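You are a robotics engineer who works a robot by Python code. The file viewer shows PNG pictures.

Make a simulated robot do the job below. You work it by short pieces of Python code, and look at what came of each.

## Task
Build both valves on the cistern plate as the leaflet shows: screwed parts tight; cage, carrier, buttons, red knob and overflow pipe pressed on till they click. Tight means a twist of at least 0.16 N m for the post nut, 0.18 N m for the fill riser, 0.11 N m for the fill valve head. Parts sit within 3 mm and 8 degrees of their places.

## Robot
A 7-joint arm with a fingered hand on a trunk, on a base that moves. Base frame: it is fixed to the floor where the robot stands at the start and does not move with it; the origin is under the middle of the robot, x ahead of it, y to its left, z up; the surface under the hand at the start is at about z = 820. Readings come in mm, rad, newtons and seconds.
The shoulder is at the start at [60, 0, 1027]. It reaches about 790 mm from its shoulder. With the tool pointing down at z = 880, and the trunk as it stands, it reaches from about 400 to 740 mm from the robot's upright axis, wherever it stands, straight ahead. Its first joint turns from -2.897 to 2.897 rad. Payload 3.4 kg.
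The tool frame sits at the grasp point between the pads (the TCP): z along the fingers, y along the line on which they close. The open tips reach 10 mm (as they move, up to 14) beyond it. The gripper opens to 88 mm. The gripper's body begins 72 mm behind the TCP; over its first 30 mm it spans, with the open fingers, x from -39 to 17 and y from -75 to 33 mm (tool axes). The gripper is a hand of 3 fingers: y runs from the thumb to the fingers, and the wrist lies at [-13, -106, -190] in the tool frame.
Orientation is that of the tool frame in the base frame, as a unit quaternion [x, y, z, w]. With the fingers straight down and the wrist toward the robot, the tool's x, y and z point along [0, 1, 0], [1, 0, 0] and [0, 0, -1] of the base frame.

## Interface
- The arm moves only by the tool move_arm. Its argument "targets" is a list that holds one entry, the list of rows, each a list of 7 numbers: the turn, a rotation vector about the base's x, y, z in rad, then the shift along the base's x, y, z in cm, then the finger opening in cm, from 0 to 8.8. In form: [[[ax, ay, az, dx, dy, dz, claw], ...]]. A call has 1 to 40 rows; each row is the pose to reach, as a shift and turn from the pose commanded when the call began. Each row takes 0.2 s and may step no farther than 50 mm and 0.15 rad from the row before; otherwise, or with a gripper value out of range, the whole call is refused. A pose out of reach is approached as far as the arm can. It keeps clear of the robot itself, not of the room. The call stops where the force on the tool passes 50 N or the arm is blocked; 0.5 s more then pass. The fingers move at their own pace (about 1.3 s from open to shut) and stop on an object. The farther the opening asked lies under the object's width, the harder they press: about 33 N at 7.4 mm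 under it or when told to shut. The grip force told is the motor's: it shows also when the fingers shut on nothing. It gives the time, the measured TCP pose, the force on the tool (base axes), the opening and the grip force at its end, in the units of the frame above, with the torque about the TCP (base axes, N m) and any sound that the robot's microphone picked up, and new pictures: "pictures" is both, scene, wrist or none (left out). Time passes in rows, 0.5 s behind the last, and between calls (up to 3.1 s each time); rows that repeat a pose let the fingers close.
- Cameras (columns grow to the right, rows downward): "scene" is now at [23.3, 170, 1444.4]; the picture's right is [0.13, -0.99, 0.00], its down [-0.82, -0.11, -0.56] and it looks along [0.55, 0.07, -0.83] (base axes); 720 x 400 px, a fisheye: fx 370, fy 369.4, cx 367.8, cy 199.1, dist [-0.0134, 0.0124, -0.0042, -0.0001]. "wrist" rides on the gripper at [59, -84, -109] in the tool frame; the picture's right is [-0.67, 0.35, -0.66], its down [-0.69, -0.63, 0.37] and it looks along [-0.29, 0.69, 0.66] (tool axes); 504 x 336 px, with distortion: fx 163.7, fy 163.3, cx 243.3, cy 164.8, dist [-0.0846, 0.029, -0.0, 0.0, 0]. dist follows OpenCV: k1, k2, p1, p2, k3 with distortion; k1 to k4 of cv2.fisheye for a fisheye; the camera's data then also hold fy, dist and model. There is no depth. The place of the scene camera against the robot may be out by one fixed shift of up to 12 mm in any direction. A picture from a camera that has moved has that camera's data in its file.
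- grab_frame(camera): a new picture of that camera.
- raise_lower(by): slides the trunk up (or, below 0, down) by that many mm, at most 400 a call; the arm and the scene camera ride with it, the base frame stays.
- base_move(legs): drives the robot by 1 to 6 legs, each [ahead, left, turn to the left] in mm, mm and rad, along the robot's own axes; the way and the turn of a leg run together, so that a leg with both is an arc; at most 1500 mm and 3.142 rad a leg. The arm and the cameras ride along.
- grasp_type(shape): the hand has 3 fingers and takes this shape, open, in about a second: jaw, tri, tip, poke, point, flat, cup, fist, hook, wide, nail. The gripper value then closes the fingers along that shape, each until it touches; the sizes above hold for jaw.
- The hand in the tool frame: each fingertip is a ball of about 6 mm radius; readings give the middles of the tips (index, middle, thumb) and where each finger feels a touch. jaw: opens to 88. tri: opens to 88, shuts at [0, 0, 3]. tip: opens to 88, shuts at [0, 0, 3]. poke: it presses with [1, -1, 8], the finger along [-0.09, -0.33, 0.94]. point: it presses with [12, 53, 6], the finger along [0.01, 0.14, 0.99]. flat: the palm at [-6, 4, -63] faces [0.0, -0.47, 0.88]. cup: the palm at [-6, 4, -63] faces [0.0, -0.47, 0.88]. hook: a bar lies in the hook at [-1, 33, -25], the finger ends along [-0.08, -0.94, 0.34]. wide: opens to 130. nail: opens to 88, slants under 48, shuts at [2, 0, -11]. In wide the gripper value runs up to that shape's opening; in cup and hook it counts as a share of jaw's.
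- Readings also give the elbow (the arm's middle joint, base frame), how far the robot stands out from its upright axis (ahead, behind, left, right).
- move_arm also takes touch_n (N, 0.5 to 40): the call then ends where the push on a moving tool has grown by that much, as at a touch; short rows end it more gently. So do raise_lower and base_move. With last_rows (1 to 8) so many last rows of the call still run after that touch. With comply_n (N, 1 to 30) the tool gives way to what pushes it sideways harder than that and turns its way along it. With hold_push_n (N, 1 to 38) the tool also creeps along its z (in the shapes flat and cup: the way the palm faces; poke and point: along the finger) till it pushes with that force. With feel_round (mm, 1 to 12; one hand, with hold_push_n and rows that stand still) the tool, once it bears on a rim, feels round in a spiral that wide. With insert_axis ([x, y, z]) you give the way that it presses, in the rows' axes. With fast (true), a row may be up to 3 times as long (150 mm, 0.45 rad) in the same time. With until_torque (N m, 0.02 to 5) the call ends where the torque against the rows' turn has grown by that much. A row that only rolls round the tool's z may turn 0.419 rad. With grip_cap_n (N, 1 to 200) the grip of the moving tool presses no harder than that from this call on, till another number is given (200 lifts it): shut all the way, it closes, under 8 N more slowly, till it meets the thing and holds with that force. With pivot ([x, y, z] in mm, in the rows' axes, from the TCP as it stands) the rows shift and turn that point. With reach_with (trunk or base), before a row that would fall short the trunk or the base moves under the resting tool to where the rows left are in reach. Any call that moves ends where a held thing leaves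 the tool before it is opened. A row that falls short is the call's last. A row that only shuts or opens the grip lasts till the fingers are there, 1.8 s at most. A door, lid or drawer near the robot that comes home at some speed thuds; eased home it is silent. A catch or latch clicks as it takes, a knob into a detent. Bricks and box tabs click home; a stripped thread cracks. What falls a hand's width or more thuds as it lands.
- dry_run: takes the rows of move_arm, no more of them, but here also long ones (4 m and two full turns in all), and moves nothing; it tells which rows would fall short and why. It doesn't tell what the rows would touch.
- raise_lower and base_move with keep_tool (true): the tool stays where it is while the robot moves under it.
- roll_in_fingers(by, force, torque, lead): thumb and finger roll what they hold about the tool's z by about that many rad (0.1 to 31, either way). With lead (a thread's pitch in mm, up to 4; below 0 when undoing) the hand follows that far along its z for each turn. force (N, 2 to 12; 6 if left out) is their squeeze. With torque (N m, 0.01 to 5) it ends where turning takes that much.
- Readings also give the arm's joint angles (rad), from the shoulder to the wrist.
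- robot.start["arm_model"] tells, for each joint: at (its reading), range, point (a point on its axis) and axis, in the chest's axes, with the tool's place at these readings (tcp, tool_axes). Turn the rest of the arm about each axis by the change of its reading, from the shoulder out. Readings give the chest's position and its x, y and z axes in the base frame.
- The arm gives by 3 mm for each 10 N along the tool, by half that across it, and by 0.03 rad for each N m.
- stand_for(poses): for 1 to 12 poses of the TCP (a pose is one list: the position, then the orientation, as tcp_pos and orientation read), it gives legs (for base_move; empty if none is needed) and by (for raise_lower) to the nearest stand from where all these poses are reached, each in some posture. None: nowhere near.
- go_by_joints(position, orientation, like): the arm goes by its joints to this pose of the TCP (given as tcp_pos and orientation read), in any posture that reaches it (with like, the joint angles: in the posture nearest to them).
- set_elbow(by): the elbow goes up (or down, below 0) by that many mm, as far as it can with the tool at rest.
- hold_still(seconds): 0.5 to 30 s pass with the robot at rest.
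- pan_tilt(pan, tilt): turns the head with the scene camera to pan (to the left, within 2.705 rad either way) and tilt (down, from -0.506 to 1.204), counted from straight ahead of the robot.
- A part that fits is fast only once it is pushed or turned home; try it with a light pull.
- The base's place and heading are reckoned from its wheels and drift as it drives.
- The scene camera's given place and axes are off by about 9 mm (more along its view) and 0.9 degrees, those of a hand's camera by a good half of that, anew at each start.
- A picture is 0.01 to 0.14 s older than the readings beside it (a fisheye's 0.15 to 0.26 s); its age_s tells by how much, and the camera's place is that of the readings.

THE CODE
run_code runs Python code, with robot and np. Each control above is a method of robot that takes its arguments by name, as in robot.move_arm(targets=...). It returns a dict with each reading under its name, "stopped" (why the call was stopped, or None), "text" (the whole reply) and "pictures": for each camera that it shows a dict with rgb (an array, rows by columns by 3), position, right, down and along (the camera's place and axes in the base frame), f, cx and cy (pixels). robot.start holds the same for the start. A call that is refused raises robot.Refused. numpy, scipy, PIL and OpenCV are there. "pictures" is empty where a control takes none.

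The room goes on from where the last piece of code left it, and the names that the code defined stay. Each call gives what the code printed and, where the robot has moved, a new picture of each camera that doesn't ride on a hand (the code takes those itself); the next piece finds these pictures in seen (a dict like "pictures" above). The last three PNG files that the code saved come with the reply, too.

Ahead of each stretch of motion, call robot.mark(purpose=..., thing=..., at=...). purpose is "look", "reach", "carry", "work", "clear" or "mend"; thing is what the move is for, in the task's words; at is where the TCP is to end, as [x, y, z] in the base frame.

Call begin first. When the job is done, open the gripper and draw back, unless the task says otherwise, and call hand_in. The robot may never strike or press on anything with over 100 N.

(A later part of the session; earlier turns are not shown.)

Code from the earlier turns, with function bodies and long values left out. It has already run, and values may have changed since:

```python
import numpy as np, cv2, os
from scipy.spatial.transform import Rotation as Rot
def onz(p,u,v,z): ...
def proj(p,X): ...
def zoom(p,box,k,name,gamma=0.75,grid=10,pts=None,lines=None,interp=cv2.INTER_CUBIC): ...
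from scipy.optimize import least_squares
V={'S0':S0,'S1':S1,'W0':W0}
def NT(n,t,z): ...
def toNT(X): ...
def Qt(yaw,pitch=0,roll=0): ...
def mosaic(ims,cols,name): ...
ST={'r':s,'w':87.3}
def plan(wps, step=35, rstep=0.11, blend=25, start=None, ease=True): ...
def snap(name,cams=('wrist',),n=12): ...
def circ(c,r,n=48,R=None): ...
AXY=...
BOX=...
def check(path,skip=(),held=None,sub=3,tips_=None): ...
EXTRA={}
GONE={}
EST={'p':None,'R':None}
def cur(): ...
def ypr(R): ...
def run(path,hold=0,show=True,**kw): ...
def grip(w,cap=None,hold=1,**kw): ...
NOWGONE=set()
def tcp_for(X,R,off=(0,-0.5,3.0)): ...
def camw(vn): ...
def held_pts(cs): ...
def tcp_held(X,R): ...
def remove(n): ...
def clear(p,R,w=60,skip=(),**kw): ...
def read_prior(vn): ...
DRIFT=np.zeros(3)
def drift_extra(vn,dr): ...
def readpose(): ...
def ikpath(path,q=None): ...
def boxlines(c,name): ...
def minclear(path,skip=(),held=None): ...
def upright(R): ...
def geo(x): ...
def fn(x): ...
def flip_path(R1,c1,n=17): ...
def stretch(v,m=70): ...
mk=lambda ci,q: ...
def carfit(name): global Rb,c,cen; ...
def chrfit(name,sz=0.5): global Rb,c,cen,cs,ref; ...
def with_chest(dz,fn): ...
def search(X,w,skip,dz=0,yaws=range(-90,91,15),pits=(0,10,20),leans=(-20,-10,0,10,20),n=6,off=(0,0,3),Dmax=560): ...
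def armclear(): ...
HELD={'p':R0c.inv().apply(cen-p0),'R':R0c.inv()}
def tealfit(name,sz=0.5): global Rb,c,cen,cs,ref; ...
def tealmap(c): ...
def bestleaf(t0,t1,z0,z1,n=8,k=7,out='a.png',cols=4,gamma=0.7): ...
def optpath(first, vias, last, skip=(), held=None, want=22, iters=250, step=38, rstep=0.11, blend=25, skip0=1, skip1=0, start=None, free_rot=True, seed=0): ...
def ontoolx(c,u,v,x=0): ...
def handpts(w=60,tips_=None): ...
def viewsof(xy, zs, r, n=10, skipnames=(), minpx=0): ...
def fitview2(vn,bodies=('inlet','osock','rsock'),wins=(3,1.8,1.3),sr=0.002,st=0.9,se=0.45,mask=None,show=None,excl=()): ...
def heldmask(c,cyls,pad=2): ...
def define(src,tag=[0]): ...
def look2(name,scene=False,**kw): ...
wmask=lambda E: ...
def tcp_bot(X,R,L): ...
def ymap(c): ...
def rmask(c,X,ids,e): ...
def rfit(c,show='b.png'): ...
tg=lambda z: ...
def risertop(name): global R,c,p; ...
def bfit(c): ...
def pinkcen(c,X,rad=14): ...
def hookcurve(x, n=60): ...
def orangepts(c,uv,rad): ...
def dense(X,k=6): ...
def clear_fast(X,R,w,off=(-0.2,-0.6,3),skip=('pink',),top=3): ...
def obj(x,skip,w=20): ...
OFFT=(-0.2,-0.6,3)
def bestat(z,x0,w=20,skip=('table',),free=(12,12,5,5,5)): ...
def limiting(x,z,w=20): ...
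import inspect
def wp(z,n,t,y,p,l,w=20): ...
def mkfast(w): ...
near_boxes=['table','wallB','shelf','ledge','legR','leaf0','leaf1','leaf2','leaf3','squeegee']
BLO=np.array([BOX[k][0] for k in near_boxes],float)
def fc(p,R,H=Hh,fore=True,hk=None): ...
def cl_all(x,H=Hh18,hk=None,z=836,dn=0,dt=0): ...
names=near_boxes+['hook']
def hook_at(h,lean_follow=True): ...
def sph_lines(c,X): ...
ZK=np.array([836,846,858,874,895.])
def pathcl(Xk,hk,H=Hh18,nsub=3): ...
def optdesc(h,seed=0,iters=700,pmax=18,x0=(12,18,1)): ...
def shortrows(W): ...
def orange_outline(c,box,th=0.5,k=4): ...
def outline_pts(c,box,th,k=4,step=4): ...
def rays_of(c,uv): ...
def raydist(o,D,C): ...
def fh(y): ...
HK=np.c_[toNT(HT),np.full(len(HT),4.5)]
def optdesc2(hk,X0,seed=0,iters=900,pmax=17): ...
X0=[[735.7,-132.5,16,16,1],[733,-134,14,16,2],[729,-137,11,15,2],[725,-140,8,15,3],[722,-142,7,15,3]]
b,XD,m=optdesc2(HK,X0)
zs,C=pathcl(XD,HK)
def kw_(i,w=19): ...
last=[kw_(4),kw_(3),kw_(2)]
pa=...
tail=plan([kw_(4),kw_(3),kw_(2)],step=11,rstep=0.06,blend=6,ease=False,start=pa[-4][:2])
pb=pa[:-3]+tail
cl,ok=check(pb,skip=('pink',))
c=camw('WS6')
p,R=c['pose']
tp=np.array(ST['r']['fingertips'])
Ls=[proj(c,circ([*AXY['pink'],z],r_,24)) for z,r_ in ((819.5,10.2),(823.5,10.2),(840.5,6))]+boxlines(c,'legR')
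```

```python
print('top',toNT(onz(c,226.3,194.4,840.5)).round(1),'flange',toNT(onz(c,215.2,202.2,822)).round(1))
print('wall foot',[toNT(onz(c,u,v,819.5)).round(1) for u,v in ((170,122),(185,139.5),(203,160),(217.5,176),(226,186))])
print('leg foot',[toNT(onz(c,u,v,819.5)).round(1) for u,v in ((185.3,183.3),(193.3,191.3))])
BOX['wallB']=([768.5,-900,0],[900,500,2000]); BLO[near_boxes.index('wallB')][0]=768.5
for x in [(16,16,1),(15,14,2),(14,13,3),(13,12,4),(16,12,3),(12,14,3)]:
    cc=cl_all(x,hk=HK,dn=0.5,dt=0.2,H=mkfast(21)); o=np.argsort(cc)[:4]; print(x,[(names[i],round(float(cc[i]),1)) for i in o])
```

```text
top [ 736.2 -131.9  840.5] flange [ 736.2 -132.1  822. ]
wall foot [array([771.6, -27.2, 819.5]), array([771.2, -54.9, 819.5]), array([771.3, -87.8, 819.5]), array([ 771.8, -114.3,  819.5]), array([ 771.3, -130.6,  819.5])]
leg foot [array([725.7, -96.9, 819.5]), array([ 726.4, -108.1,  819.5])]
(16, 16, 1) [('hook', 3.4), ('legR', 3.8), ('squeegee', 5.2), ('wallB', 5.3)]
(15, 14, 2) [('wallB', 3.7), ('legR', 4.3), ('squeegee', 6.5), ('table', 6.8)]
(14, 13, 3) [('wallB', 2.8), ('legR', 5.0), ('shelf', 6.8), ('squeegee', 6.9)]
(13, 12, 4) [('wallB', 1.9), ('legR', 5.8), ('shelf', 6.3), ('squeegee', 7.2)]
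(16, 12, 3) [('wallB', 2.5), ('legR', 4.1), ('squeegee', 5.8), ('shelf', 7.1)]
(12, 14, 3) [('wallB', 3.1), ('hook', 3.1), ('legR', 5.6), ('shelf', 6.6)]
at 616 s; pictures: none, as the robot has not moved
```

```python
EST['p'],EST['R']=c['pose']; AXY['pink']=NT(736.2,-132.0,0)[:2]
W=[wp(849,735.2,-133,13,14,2.5,19),wp(835.9,735.8,-132.1,14.5,13.5,2.5,19)]
pa=plan(W,step=6,rstep=0.04,blend=2,ease=False)
print(check(pa,skip=('pink',)))
r=run(pa,touch_n=3.5)
snap('T6',('wrist',)); GONE['WT6']=set(NOWGONE); V['WT6']['est']=cur()
EXTRA['WT6']=read_prior('WT6')+drift_extra('WT6',DRIFT)
c=camw('WT6'); p,R=c['pose']
tp=np.array(ST['r']['fingertips']); T=p+R.apply(tp); print('tips',toNT(T[[0,2]]).round(1),'mid',toNT((T[0]+T[2])/2).round(1))
Ls=[proj(c,circ([*AXY['pink'],z],r_,24)) for z,r_ in ((819.5,10.2),(823.5,10.2),(840.5,6))]+boxlines(c,'legR')
zoom(c,(180,150,290,240),11,'a.png',gamma=0.45,grid=10,lines=Ls)
```

```text
rows 5 D 526 541 [('wallB', (3.9, 4)), ('legR', (4.0, 4)), ('squeegee', (6.8, 4)), ('shelf', (7.1, 4)), ('table', (7.1, 4))] | every row is in reach
(3.9, True)
t 618.0 stop: None | tcp [746.01542556  32.60187517 838.7       ] ypr [ 14.57 -13.34   2.63] F [0.4, 0.1, 0.2] T [0.0, 0.02, 0.03] w 17.5 g 0.0
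   > joints allow a turn about the tool's z of: [0.698, 0.0]
   q [2.841, -1.468, 2.238, 0.935, -1.063, -0.866, 1.592] chest z 1112.3 tips [[-0.5, 16.1, 3.2], [-6.8, -2.6, -40.0], [1.0, -17.0, 2.9]]
   read-est [-0.7 -0.3 -0.3] [0.0007 0.0035 0.0017]
tips [[ 751.1 -128.   839.6]
 [ 719.4 -134.7  832.3]] mid [ 735.3 -131.4  836. ]
at 618 s; pictures: scene, a.png
```

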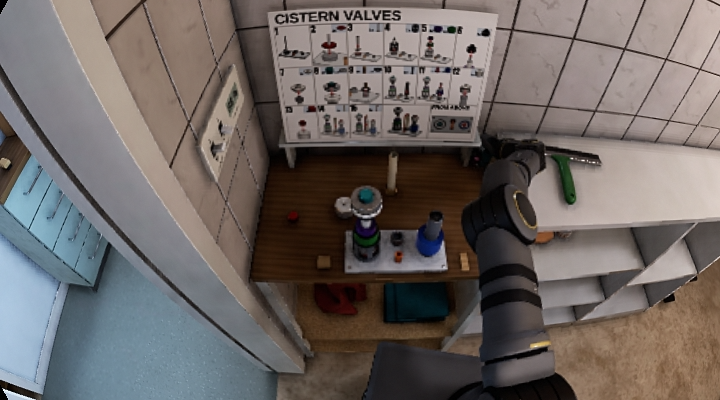

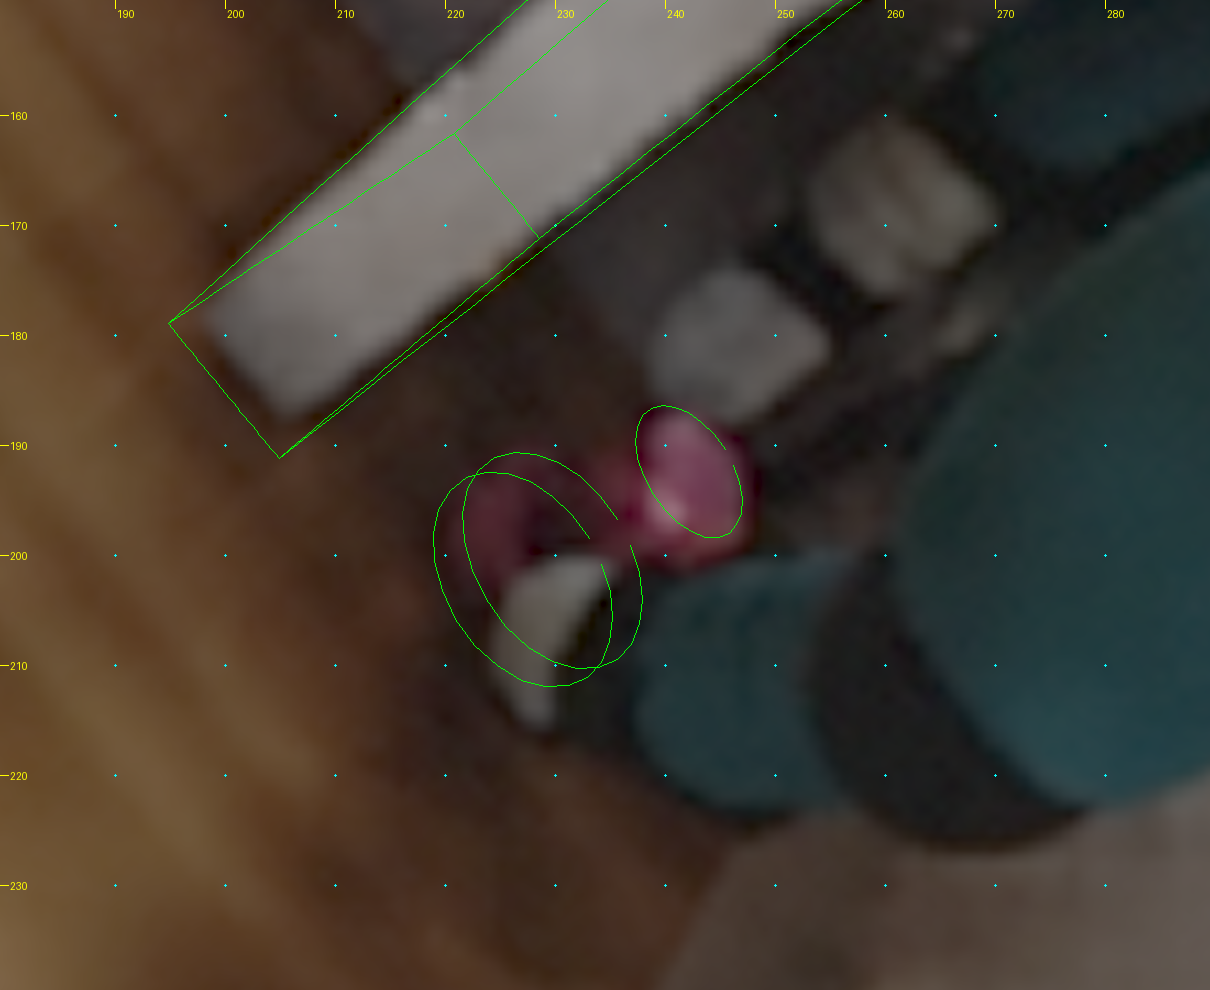

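```python
EST['p'],EST['R']=c['pose']
r=grip(2,cap=2.5,hold=1)
snap('U6',('wrist',)); GONE['WU6']=set(NOWGONE); V['WU6']['est']=cur()
EXTRA['WU6']=read_prior('WU6')+drift_extra('WU6',DRIFT)
c=camw('WU6'); p,R=c['pose']
tp=np.array(ST['r']['fingertips']); T=p+R.apply(tp); print('tips',toNT(T[[0,2]]).round(1),'mid',toNT((T[0]+T[2])/2).round(1),'gap',np.linalg.norm(T[0]-T[2])-12)
Ls=[proj(c,circ([*AXY['pink'],z],r_,24)) for z,r_ in ((819.5,10.2),(823.5,10.2),(840.5,6))]
mosaic([zoom(c,(205,165,270,225),10,None,gamma=0.42,grid=10,lines=Ls),zoom(c,(205,165,270,225),10,None,gamma=0.42,grid=0)],2,'a.png')
```

```text
t 619.1 stop: None | tcp [746.11542556  32.50187517 838.6       ] ypr [ 14.57 -13.34   2.63] F [-0.6, 0.4, -0.6] T [0.01, 0.03, -0.03] w 8.6 g 2.6
   > mean force: [-0.28, -0.19, 0.27]
   > touch: [[1.0, 5.2, 2.6], -, [0.1, -6.6, 3.1]]
   > joints allow a turn about the tool's z of: [0.698, 0.0]
   q [2.841, -1.468, 2.238, 0.935, -1.063, -0.866, 1.592] chest z 1112.3 tips [[1.7, 8.9, 2.9], [-7.4, -3.6, -43.3], [-0.6, -11.2, 2.4]]
   read-est [ 0.  -0.5 -0.4] [-0.      0.0011  0.0003]
tips [[ 743.7 -127.8  838.2]
 [ 725.3 -135.   834. ]] mid [ 734.5 -131.4  836.1] gap 8.237341722666994
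at 619 s; pictures: scene, a.png
```

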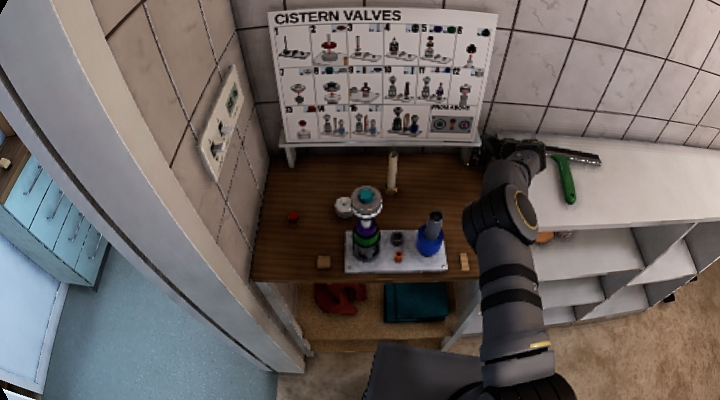

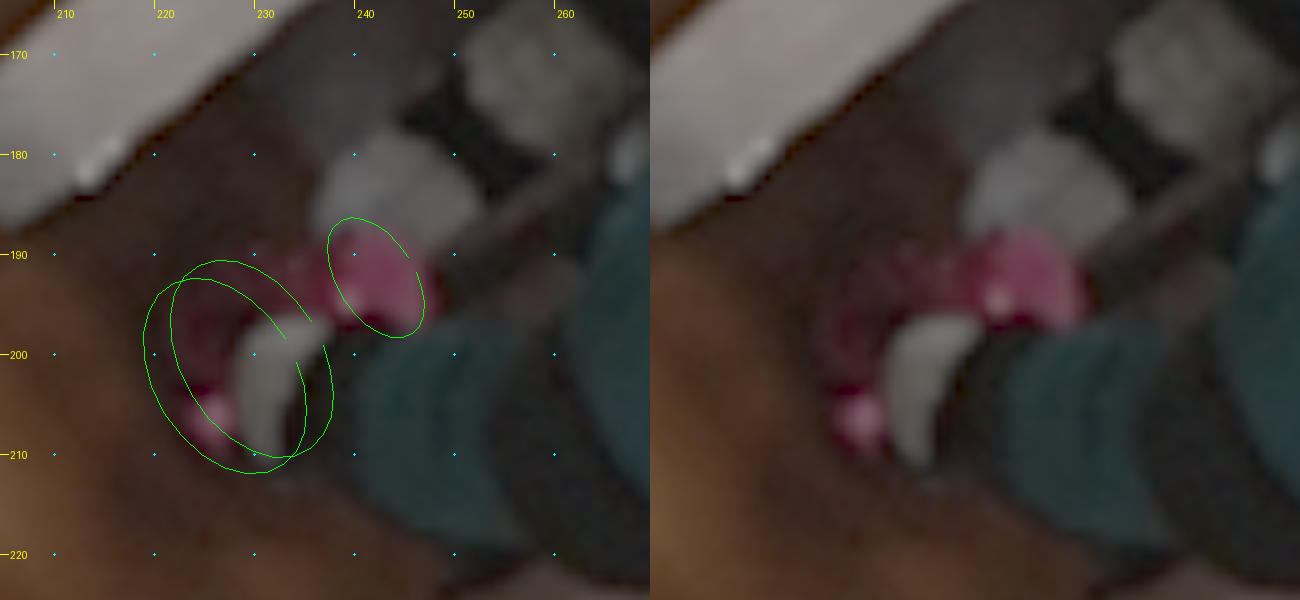

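```python
EST['p'],EST['R']=c['pose']
W=[wp(845,734.8,-132.6,14,13.5,2.5,2),wp(859,729.5,-136,11.5,13.5,2.5,2)]
pa=plan(W,step=7,rstep=0.04,blend=3,ease=False)
print(check(pa,skip=('pink',)))
robot.mark(purpose='carry',thing='pink plunger',at=[461.6,129.6,965.0])
r=run(pa)
snap('V6',('wrist',)); GONE['WV6']=set(NOWGONE)|{'pink'}; V['WV6']['est']=cur()
EXTRA['WV6']=read_prior('WV6')+drift_extra('WV6',DRIFT)
c=camw('WV6')
mosaic([zoom(c,(185,155,275,235),8,None,gamma=0.42,grid=10)],1,'a.png')
```

```text
rows 4 D 527 541 [('legR', (4.3, 0)), ('wallB', (6.6, 0)), ('squeegee', (7.8, 0)), ('hook2', (7.8, 0)), ('shelf', (8.8, 0))] | every row is in reach
(4.3, True)
t 620.4 stop: None | tcp [741.31542556  28.10187517 862.1       ] ypr [ 11.71 -13.45   2.68] F [-0.3, 0.1, 0.2] T [-0.02, 0.02, 0.02] w 8.7 g 2.4
   > touch: [[0.7, 4.8, 3.2], -, [0.5, -7.1, 3.4]]
   > joints allow a turn about the tool's z of: [0.698, -0.175]
   q [2.794, -1.375, 2.248, 1.066, -1.08, -0.852, 1.583] chest z 1112.9 tips [[1.6, 10.5, 2.3], [-7.4, -3.6, -43.3], [-0.6, -11.2, 2.4]]
   read-est [-0.1  0.4  0. ] [0.0024 0.002  0.0043]
at 620 s; pictures: scene, a.png
```

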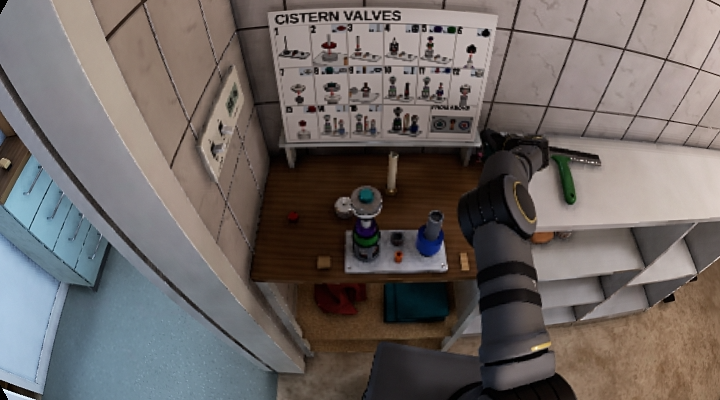

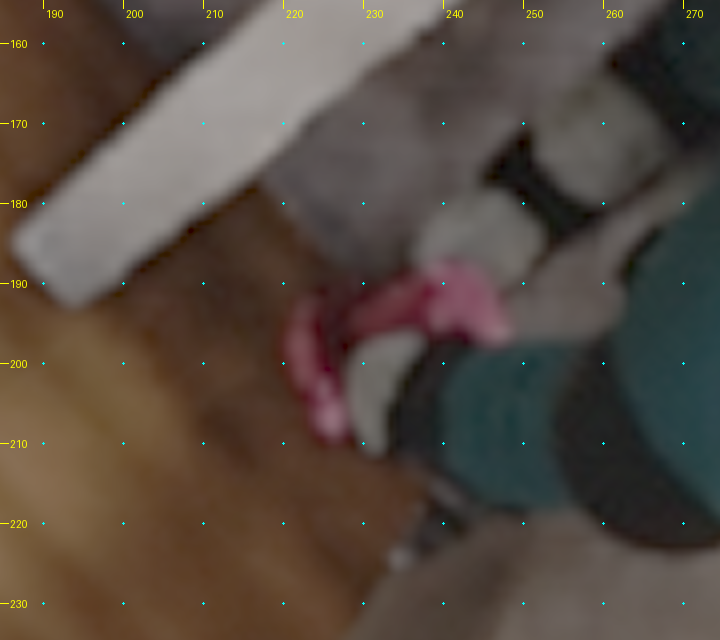

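```python
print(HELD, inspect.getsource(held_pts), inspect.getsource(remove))
pU,RU=camw('WU6')['pose']
HELD['p']=RU.inv().apply(NT(735.4,-132.0,819.5)-pU); HELD['R']=RU.inv(); print(HELD['p'])
remove('pink')
hp=held_pts([(10.2,0,4),(6,4,21)]); print(hp.shape,hp[:3])
```

```text
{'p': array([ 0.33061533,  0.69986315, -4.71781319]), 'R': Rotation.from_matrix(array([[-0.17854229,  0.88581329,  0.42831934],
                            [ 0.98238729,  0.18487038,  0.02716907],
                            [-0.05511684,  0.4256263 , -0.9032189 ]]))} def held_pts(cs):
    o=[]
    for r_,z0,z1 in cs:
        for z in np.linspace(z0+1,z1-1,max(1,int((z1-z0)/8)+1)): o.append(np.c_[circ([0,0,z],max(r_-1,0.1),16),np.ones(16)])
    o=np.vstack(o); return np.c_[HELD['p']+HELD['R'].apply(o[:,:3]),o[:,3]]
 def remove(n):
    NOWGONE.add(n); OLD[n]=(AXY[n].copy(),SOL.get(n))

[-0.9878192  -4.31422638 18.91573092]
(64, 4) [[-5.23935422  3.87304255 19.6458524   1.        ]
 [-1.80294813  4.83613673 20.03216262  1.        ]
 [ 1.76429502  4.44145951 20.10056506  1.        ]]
at 620 s; pictures: none, as the robot has not moved
```

```python
IN=AXY['riser2']
Rr=Qt(0,13.4,2.6); Rr=upright(Rr); print(ypr(Rr))
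hov=(tcp_held(np.r_[IN,958.2+9],Rr),Rr,2)
first=[wp(876,725,-139,9,14,2.5,2),wp(898,720,-143,8,14,2.5,2)]
pa=optpath(first,[(NT(700,-142,950),(6,13,2),2),(NT(660,-120,1020),(3,13,2),2),(NT(560,-30,1020),(0,13,2),2)],[(hov[0]+[2,-2,14],Rr,2),hov],held=hp,want=20,iters=220,step=25,blend=14,skip0=2,skip1=2)
print(check(pa,held=hp))
print([round(clear(p,R,w,held=hp,top=1)[0][0][1]) for p,R,w in pa])
```

```text
[ -0.   -13.4    2.61]
  vias [[691.0, -1.0, 944.0, 5.0, 14.0, 2.0], [649.0, 24.0, 982.0, -1.0, 12.0, 1.0], [479.0, 97.0, 1002.0, -1.0, 13.0, 3.0]] min clear 21.4 len 445
rows 18 D 238 525 [('hook2', (8.5, 0)), ('legR', (8.9, 0)), ('ledge', (9.0, 0)), ('riser2', (9.2, 17)), ('wallB', (13.0, 0))] | every row is in reach
(8.5, True)
[10, 15, 21, 22, 30, 24, 24, 27, 22, 31, 48, 68, 61, 41, 27, 23, 17, 9]
at 620 s; pictures: scene
```

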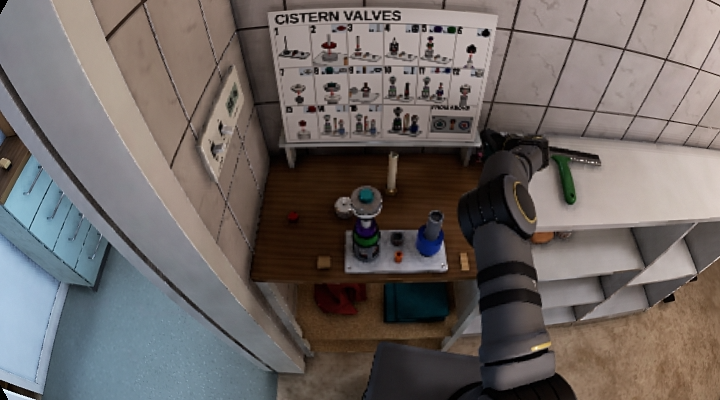

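```python
print(ikpath(pa).round(2)[[0,8,13,-1]])
robot.mark(purpose='carry',thing='pink plunger',at=[float(v) for v in hov[0].round()])
r=run(pa)
print(r['elbow'])
c=look2('W6',scene=True,bodies=('osock','rsock','riser2'),excl=('inlet_i','ovf_i','inlet_o'),show='b.png')
p,R=cur(); B=p+R.apply(HELD['p']); Rh=R*HELD['R']
Ls=[proj(c,circ([*IN,958.2],r_,30)) for r_ in (11.1,14.7)]+[proj(c,B+Rh.apply(circ([0,0,z],r_,24))) for z,r_ in ((0,10.2),(4,10.2),(21,6))]
mosaic([zoom(c,(190,165,270,235),9,None,gamma=0.55,grid=10,lines=Ls),zoom(c,(190,165,270,235),9,None,gamma=0.55,grid=0)],2,'a.png'); print(B)
```

```text
[[ 2.56 -1.47  1.52  1.32 -0.48 -1.25  1.88]
 [ 2.09 -1.47  1.44  1.96 -0.8  -1.34  2.  ]
 [ 1.63 -1.47  1.41  2.41 -0.92 -1.31  1.96]
 [ 1.33 -1.47  1.44  2.54 -0.93 -1.15  2.01]]
t 624.7 stop: None | tcp [461.11542556 128.80187517 986.5       ] ypr [  0.06 -13.28   2.54] F [-0.1, 1.0, 0.1] T [0.0, 0.02, 0.01] w 9.0 g 2.1
   > touch: [[-0.1, 6.1, 2.7], -, [-0.1, -6.5, 3.0]]
   > joints allow a turn about the tool's z of: [0.175, -5.236]
   q [1.227, -0.689, 1.459, 2.55, -0.974, -0.574, 1.475] chest z 1111.9 tips [[1.6, 10.5, 2.3], [-7.4, -3.6, -43.3], [0.4, -10.8, 1.9]]
   read-est [-0.3 -0.9 -0.1] [-0.0016  0.0018  0.0009]
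[79.1, 166.0, 1317.4]
  WW6 n 189 mad 0.21 rot [ 0.0003  0.0015 -0.0005] tr [-0.4 -0.6  0.2] [0.38 0.24 0.34]
  seen [460. 128. 986.] [ -0.01 -13.2    2.64] seen-read [-1.1 -0.8 -0.5]
  seen-est [-1.38 -1.64 -0.64] [-0.0003  0.0036 -0.0001]
[460.14571304 127.95119225 966.56329323]
at 625 s; pictures: scene, b.png, a.png
```

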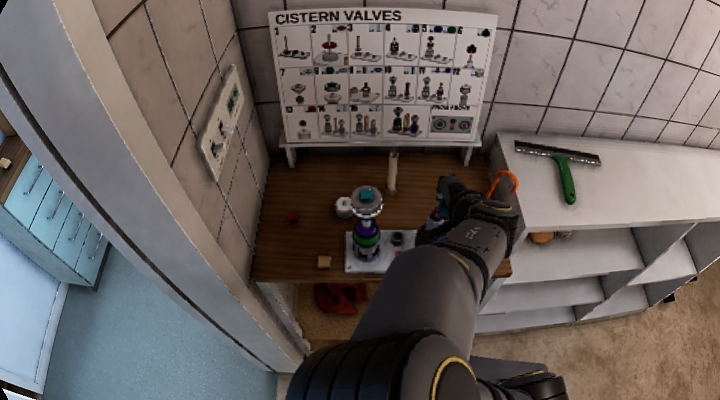

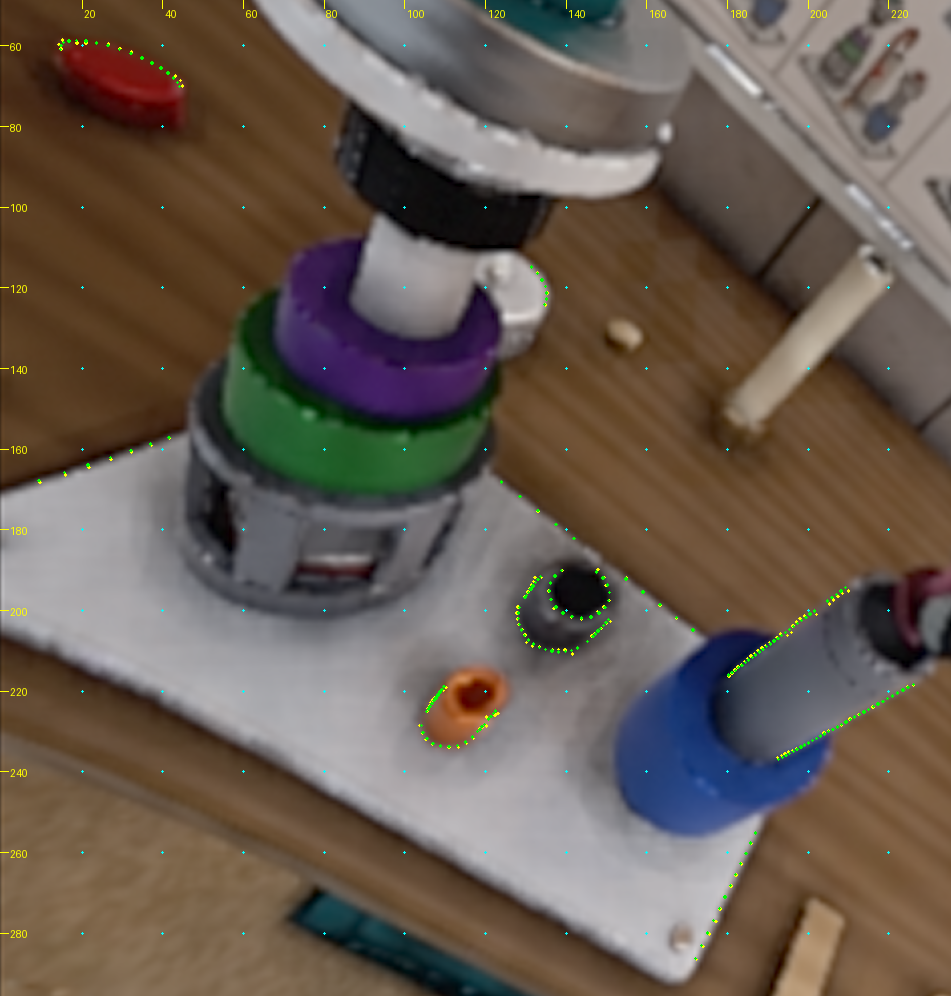

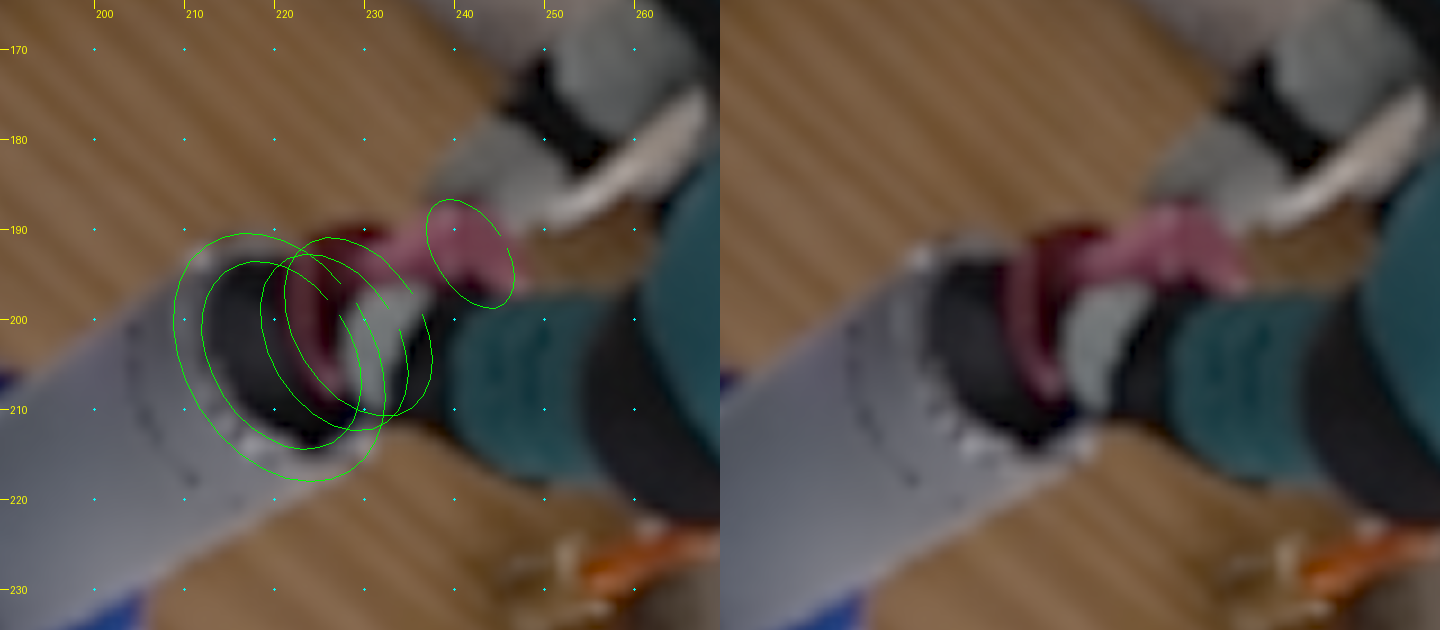

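```python
def chroma(c,box,k):
    rgb=np.asarray(c['rgb'],np.float32); s=(rgb[...,0]+0.6*rgb[...,2]-1.6*rgb[...,1])/(rgb.mean(2)+25)
    im=np.clip(s*170+70,0,255); return np.dstack([im]*3)
ims=[]
for vn,box in (('WS6',(198,180,242,220)),('WT6',(212,178,256,218)),('WV6',(212,178,256,218)),('WW6',(212,178,256,218))):
    c_=camw(vn); ims.append(zoom(c_,box,9,None,gamma=0.45,grid=10)); 
for vn,box in (('WS6',(198,180,242,220)),('WT6',(212,178,256,218)),('WV6',(212,178,256,218)),('WW6',(212,178,256,218))):
    c_=camw(vn); ims.append(zoom(chroma(c_,box,9),box,9,None,gamma=1,grid=10))
mosaic(ims,4,'a.png')
```

```text
at 625 s; pictures: a.png
```

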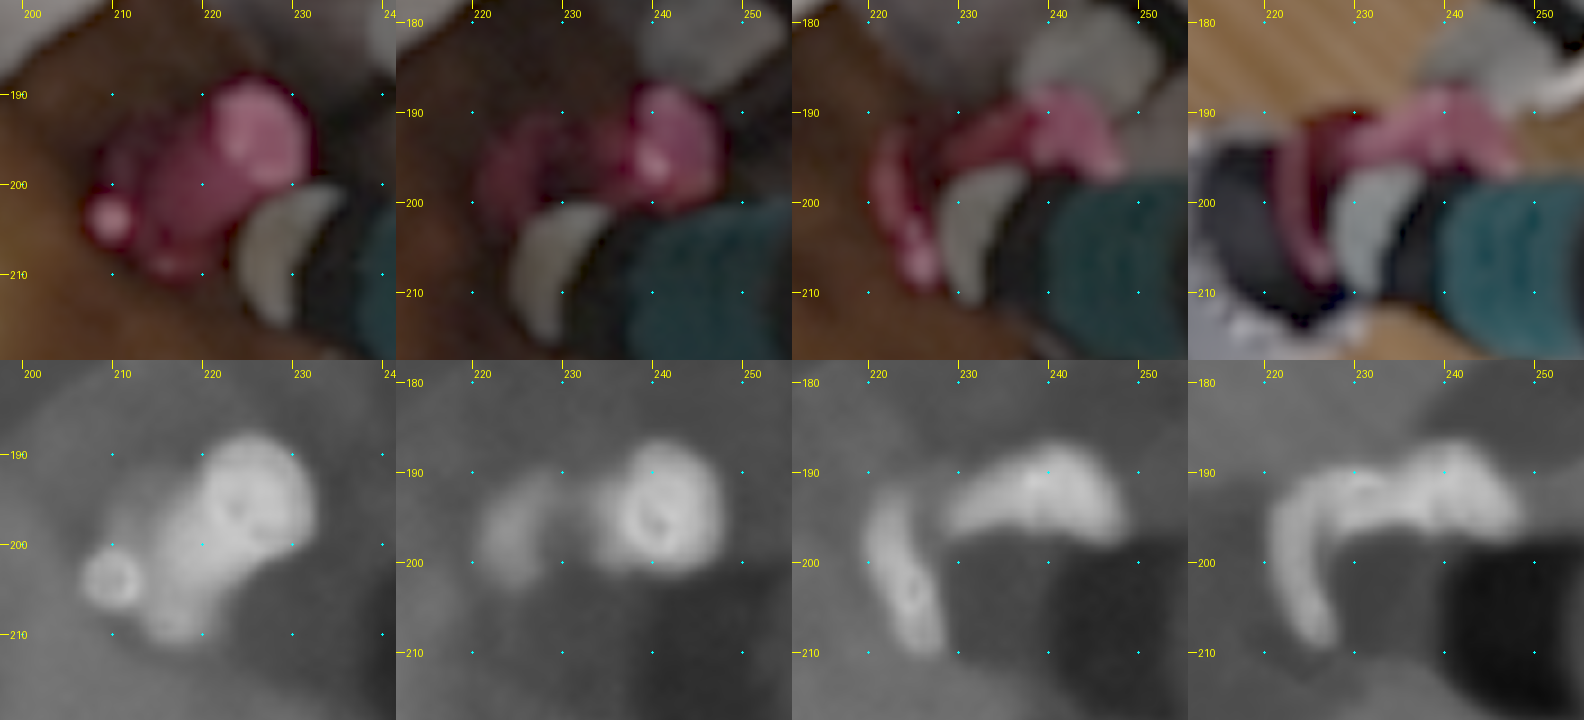

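```python
from scipy.spatial import ConvexHull
def hull_sd(P,Q):
    h=ConvexHull(P); return (Q@h.equations[:,:2].T+h.equations[:,2]).max(1)
c=camw('WW6'); p,R=c['pose']
Qf=np.array([(221.5,195),(221.3,199),(222.2,203.5),(224.2,207.5),(226.5,209.3),(223.2,191.8),(226,190.3),(229.5,189.7)])
Qs=np.array([(238.5,187.8),(241.5,187.2),(244.5,189),(247,192.5),(248.3,196),(235.5,189.3)])
cS=camw('WS6'); 
QfS=np.array([(207.3,202.5),(207.8,197.5),(210,193.5),(213.5,192.3),(210,208),(214,210.5),(218,211),(221.5,209)])
QsS=np.array([(221.5,190),(225,188.3),(229,189.7),(231.7,194),(231.5,198.5),(218.5,193.5),(225.5,202.5)])
pin=p+R.apply([0.1,-0.2,2.8])
def mdl(y):
    ax,ay,s,rf,rs,Lp,dx,dy=y[:8]; Rh=Rot.from_rotvec([ax,ay,0]); B=pin+[dx,dy,0]+Rh.apply([0,0,-s]); return B,Rh
def sil(c_,B,Rh,r_,z0,z1): return proj(c_,B+Rh.apply(np.vstack([circ([0,0,z0],r_,48),circ([0,0,z1],r_,48)])))
def f(y):
    B,Rh=mdl(y); rf,rs,Lp=y[3:6]; BS=np.r_[y[8:10],819.5]; I=Rot.identity()
    return np.r_[hull_sd(sil(c,B,Rh,rf,0,3.5),Qf)/0.35,hull_sd(sil(c,B,Rh,rs,3.5,Lp),Qs)/0.35,hull_sd(sil(cS,BS,I,rf,0,3.5),QfS)/0.6,hull_sd(sil(cS,BS,I,rs,3.5,Lp),QsS)/0.4,y[:2]/0.2,(y[2]-16.4)/1.0,(rf-10)/0.5,(rs-6)/0.3,(Lp-21)/1,y[6:8]/0.6]
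so=least_squares(f,[0,0,16.4,10,6,21,0,0,*AXY['pink']]); y=so.x; sd=np.sqrt(np.diag(np.linalg.inv(so.jac.T@so.jac)))
print(y.round(3),sd.round(2),np.abs(so.fun).mean()); B,Rh=mdl(y); print('bottom',B,'offset to riser',B[:2]-IN,'axis',Rh.apply([0,0,1]))
Ls=[proj(c,B+Rh.apply(circ([0,0,z],r_,24))) for z,r_ in ((0,y[3]),(3.5,y[3]),(y[5],y[4]))]+[proj(c,circ([*IN,958.2],r_,30)) for r_ in (11.1,14.7)]
zoom(c,(200,178,256,222),16,'a.png',gamma=0.5,grid=10,lines=Ls,pts=np.vstack([Qf,Qs]))
```

```text
[  0.     -0.234  16.047  10.053   6.191  20.859  -0.049  -1.088 749.411  33.008] [0.02 0.04 0.58 0.22 0.16 0.47 0.53 0.23 0.47 0.16] 0.6059444576610549
bottom [464.05289266 127.27664051 967.61520649] offset to riser [ 2.45289266 -2.32335949] axis [-0.23187213 -0.00045857  0.97274617]
at 625 s; pictures: a.png
```

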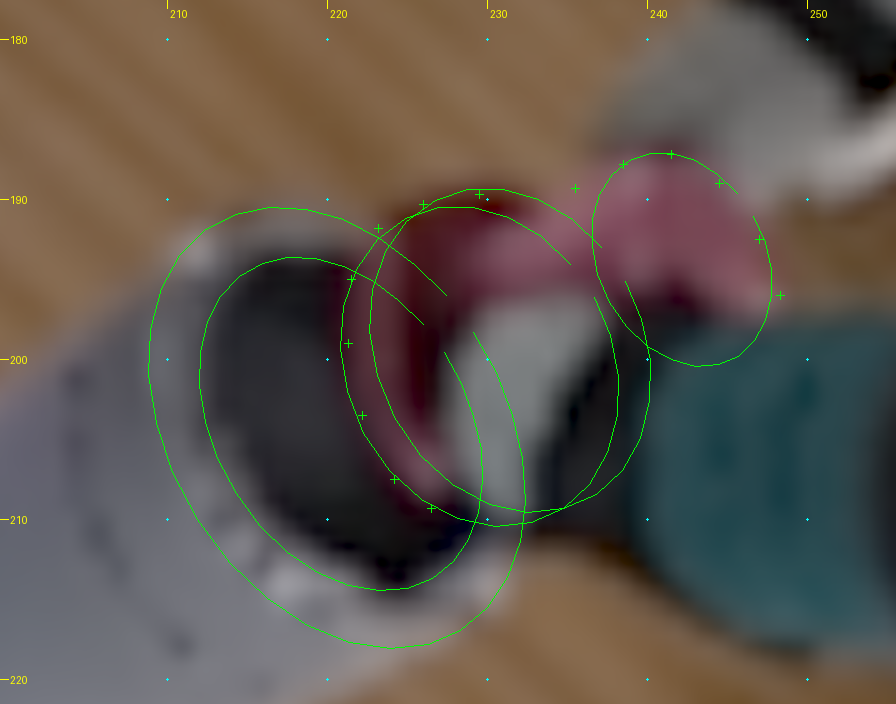

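```python
HELD['p']=R.inv().apply(B-p); HELD['R']=R.inv()*Rh; print(HELD['p'],HELD['R'].apply([0,0,1]))
PKD=y[3:6].copy()
Rr=upright(R); tgt=(tcp_held(np.r_[IN+[-0.3,0],958.2+3.5],Rr),Rr,2); print(ypr(Rr))
pa=plan([tgt],step=10,rstep=0.06,ease=False); hp=held_pts([(10.1,0,4),(6,4,21)])
print(check(pa,held=hp))
r=run(pa)
c=look2('X6',bodies=('osock','rsock','riser2'),excl=('inlet_i','ovf_i','inlet_o'))
def showpink(c):
    p,R=c['pose']; B=p+R.apply(HELD['p']); Rh=R*HELD['R']
    Ls=[proj(c,circ([*IN,958.2],r_,40)) for r_ in (11.1,14.7)]+[proj(c,B+Rh.apply(circ([0,0,z],r_,40))) for z,r_ in ((0,PKD[0]),(3.5,PKD[0]),(PKD[2],PKD[1]))]
    mosaic([zoom(c,(204,176,256,224),14,None,gamma=0.5,grid=10,lines=Ls),zoom(c,(204,176,256,224),14,None,gamma=0.5,grid=0)],2,'a.png'); print('bottom-riser',(B-[*IN,958.2]).round(2),Rh.apply([0,0,1]).round(3))
showpink(c)
```

```text
[-2.49372303 -0.50718401 18.65828936] [ 0.09641904  0.00171891 -0.99533935]
[-0.35 -0.1   5.53]
rows 4 D 241 282 [('riser2', (3.7, 3)), ('blue2', (71.0, 3)), ('chrome2', (93.0, 0)), ('carrier2', (93.5, 0)), ('yellow2', (94.1, 3))] | every row is in reach
(3.7, True)
t 626.0 stop: None | tcp [462.91542556 131.30187517 980.8       ] ypr [-0.24 -0.49  5.24] F [-0.1, 0.1, 0.4] T [-0.03, 0.02, 0.0] w 9.0 g 2.5
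   > touch: [[1.5, 5.4, 3.0], -, [-0.1, -6.2, 2.6]]
   > joints allow a turn about the tool's z of: [0.524, -5.934]
   q [1.386, -0.469, 1.566, 2.372, -1.627, -0.464, 1.969] chest z 1112.2 tips [[1.6, 10.5, 2.3], [-7.4, -3.6, -43.3], [0.4, -10.8, 1.9]]
   read-est [1.3 0.9 0.3] [-0.0035 -0.0077  0.0019]
  WX6 n 173 mad 0.26 rot [ 0.0043  0.0012 -0.002 ] tr [ 0.9 -1.1  0.2] [0.39 0.32 0.34]
  seen [463.3 130.7 980.9] [-0.36 -0.48  5.54] seen-read [ 0.4 -0.6  0.1]
  seen-est [1.73 0.33 0.42] [ 0.0015 -0.0065 -0.0002]
bottom-riser [1.55 0.36 3.91] [-0.006 -0.001  1.   ]
at 626 s; pictures: scene, a.png
```

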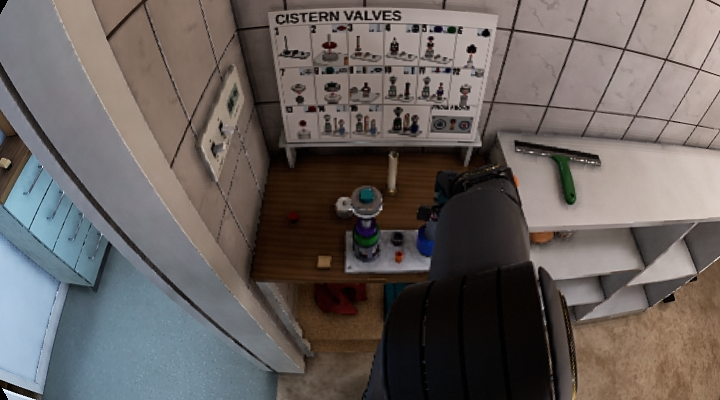

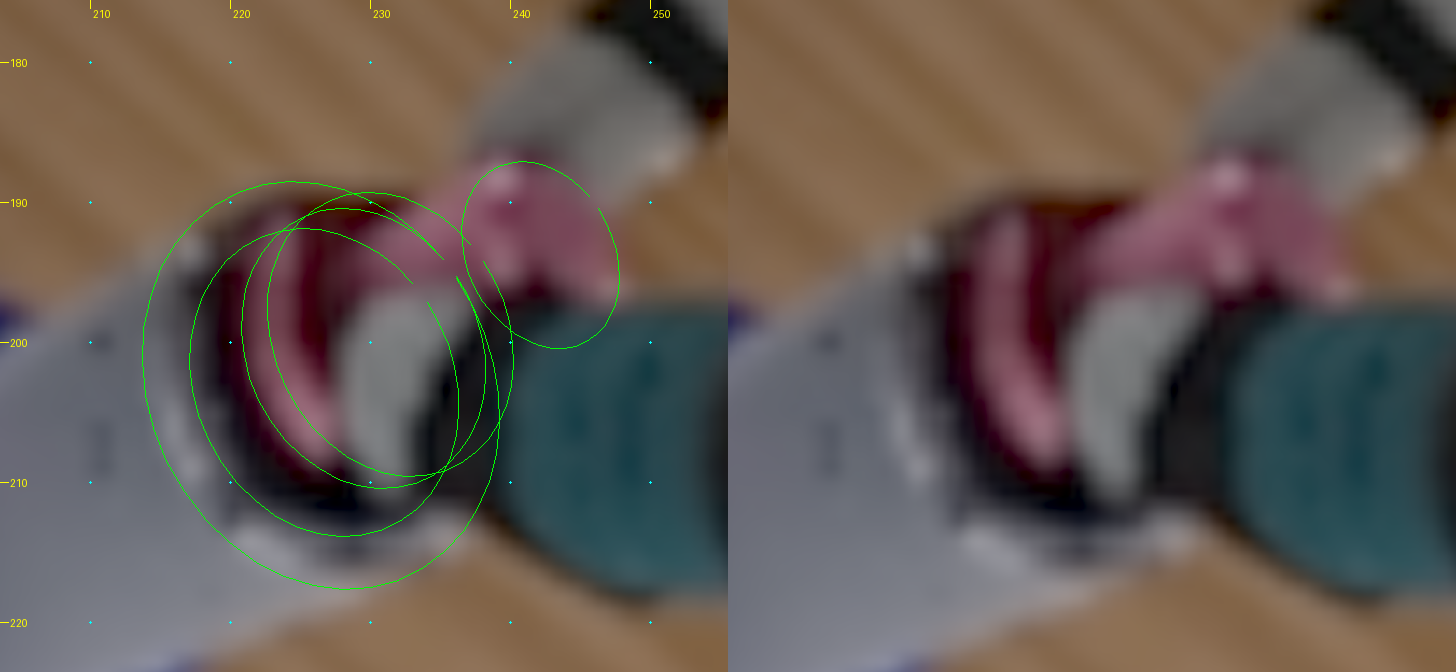

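```python
p,R=cur()
r=run([(p+[-1.6,-0.3,-1.2],R,2),(p+[-1.7,-0.3,-3.0],R,2)])
c=look2('Y6',bodies=('osock','rsock','riser2'),excl=('inlet_i','ovf_i','inlet_o')); showpink(c)
```

```text
t 626.8 stop: None | tcp [461.11542556 132.40187517 977.3       ] ypr [-0.24 -0.49  5.24] F [0.3, 0.0, 0.0] T [0.0, -0.02, 0.02] w 9.0 g 2.7
   > touch: [[1.0, 7.0, 2.8], -, [-0.1, -5.7, 2.4]]
   > joints allow a turn about the tool's z of: [0.524, -5.934]
   q [1.379, -0.464, 1.567, 2.384, -1.607, -0.454, 1.951] chest z 1112.2 tips [[1.6, 10.5, 2.3], [-7.4, -3.6, -43.3], [0.4, -10.8, 1.9]]
   read-est [-0.5  2.  -0.6] [-0.0049 -0.0012  0.0021]
  WY6 n 183 mad 0.25 rot [ 0.0028  0.0014 -0.0028] tr [ 0.1 -0.9  0.8] [0.39 0.27 0.32]
  seen [460.6 131.4 978.6] [-0.44 -0.53  5.48] seen-read [-0.5 -1.   1.3]
  seen-est [-1.04  1.    0.68] [-0.0007 -0.001  -0.0015]
bottom-riser [-1.17  1.04  1.59] [-0.008 -0.001  1.   ]
at 627 s; pictures: scene, a.png
```

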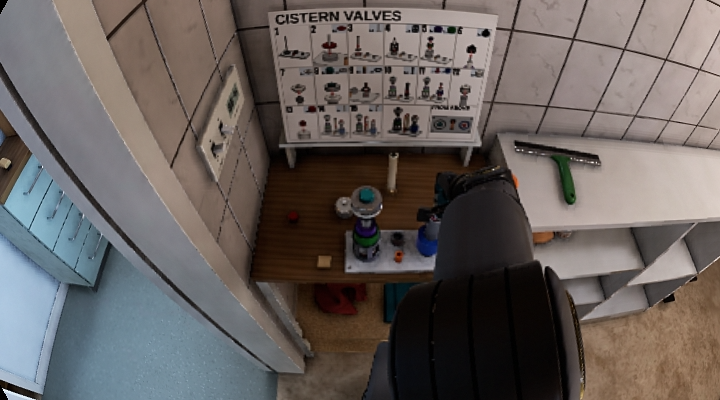

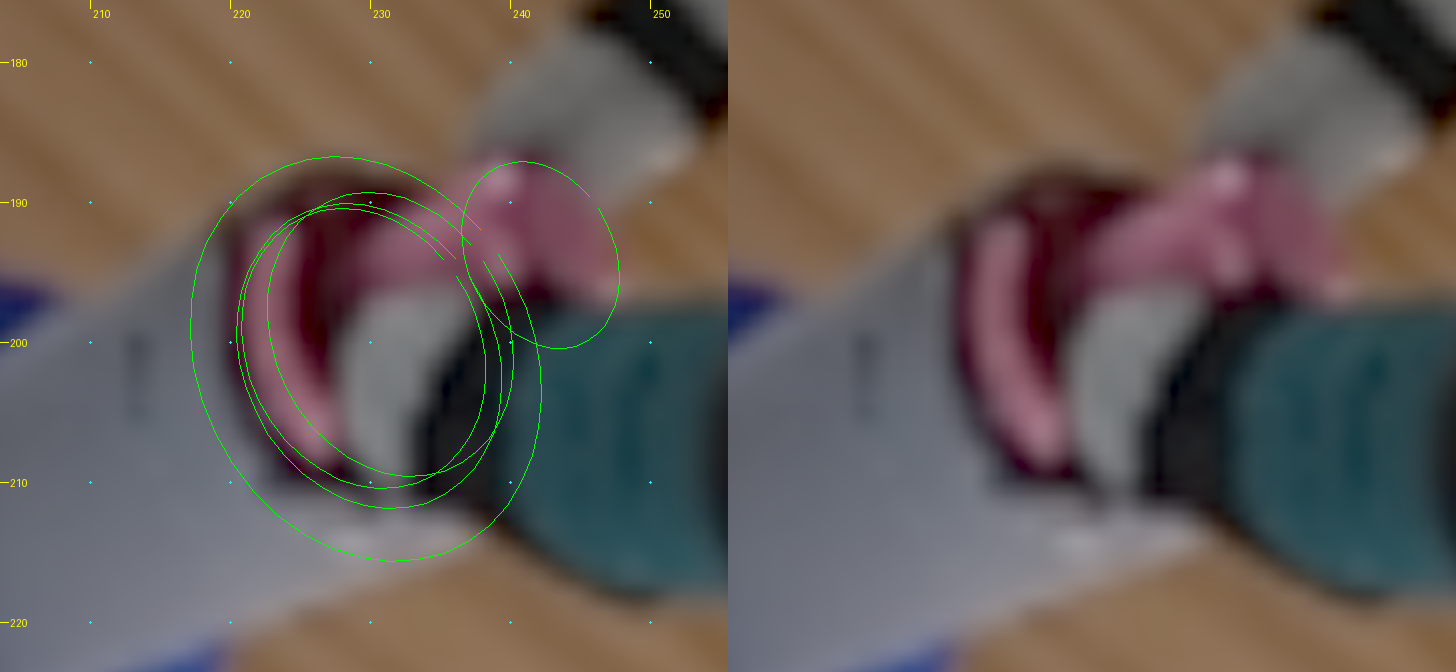

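```python
p,R=cur()
pa=[(p+[0.6,-0.8,-0.3],R,2)]+[(p+[0.6,-0.8,-z],R,2) for z in (1.5,3,4.5,6.5,9)]
r=run(pa,touch_n=2.0)
c=look2('Z6',bodies=('osock','rsock','riser2'),excl=('inlet_i','ovf_i','inlet_o')); showpink(c)
```

```text
t 628.5 stop: stopped in row 6: the force on the tool changed by as much as was asked; the commanded pose now lies on the row's line, as far along as the tool got | tcp [460.11542556 130.80187517 975.1       ] ypr [-0.24 -0.51  5.41] F [0.3, -1.1, 1.0] T [0.0, -0.02, -0.04] w 9.2 g 2.8
   > touch: [[0.4, 6.0, 3.1], -, [0.2, -6.4, 2.9]]
   > joints allow a turn about the tool's z of: [0.524, -5.934]
   > stopped in row 6: the force on the tool changed by as much as was asked; the commanded pose now lies on the row's line, as far along as the tool got
   q [1.407, -0.457, 1.597, 2.386, -1.581, -0.447, 1.918] chest z 1112.2 tips [[-0.8, 9.6, 2.8], [-7.4, -3.6, -43.3], [0.4, -10.8, 1.9]]
  WZ6 n 173 mad 0.23 rot [ 0.0023  0.0009 -0.002 ] tr [ 0.7 -0.2  0.1] [0.39 0.28 0.33]
  seen [461.  130.2 975. ] [-0.32 -0.5   5.48] seen-read [ 0.9 -0.6 -0.1]
  seen-est [ 0.87 -0.56 -0.13] [ 0.0012  0.0004 -0.0014]
bottom-riser [-0.8  -0.12 -2.04] [-0.007 -0.001  1.   ]
at 628 s; pictures: scene, a.png
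```

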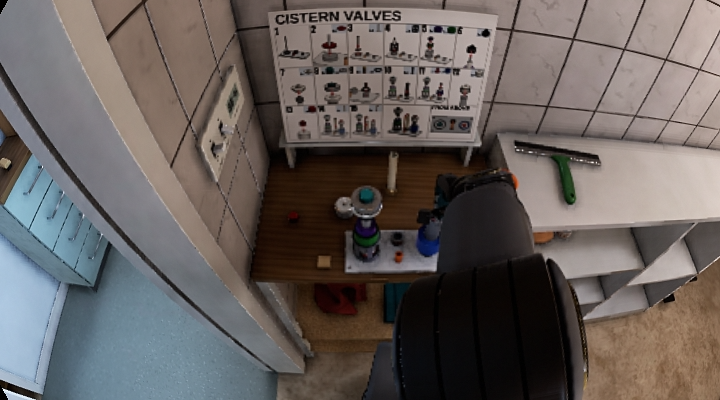

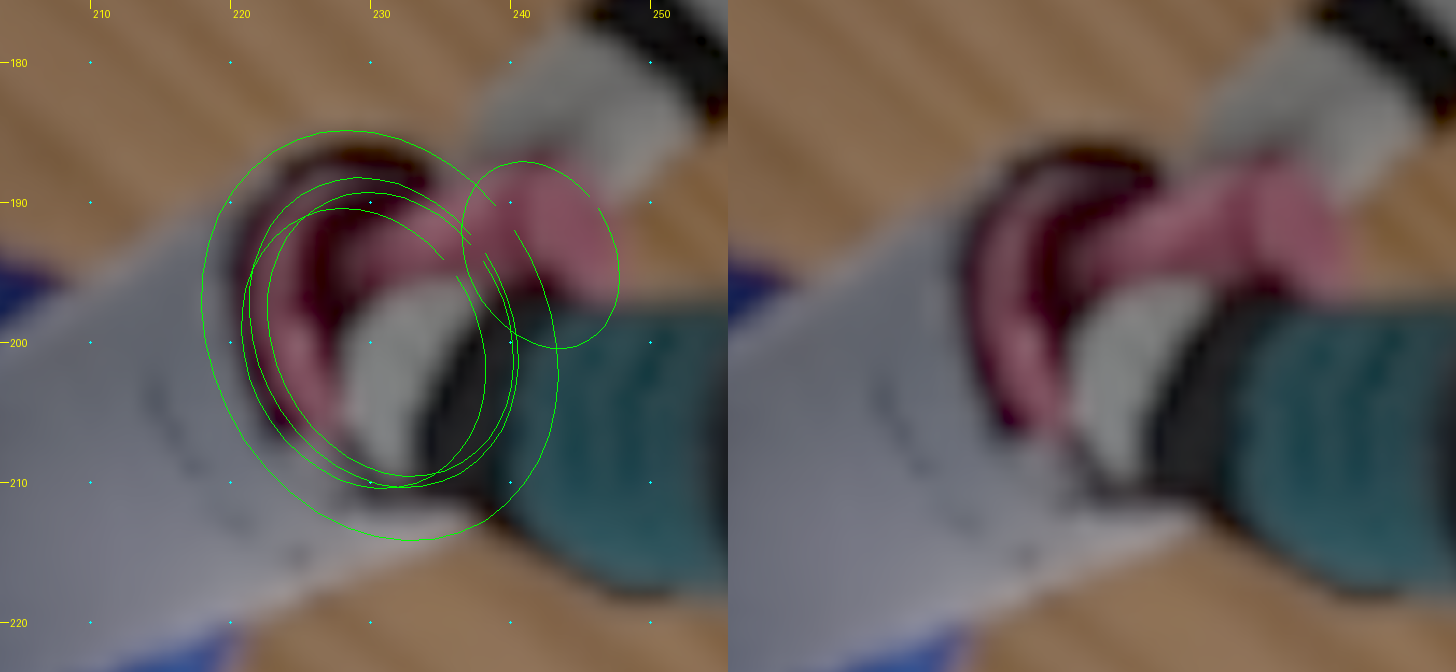

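```python
ims=[]; box=(212,180,254,220)
for vn in ('WX6','WY6','WZ6'): ims.append(zoom(camw(vn),box,12,None,gamma=0.42,grid=5))
for vn in ('WX6','WY6','WZ6'): ims.append(zoom(chroma(camw(vn),box,9),box,12,None,gamma=1,grid=5))
mosaic(ims,3,'a.png')
c=camw('WZ6'); B=np.r_[IN,958.2]
for nm,d in (('+x',[1,0,0]),('+y',[0,1,0]),('+z',[0,0,1])): print(nm,(proj(c,B+d)-proj(c,B)).round(2))
```

```text
+x [[ 0.55 -0.63]]
+y [[-0.66 -0.77]]
+z [[ 0.56 -0.3 ]]
at 628 s; pictures: a.png
```

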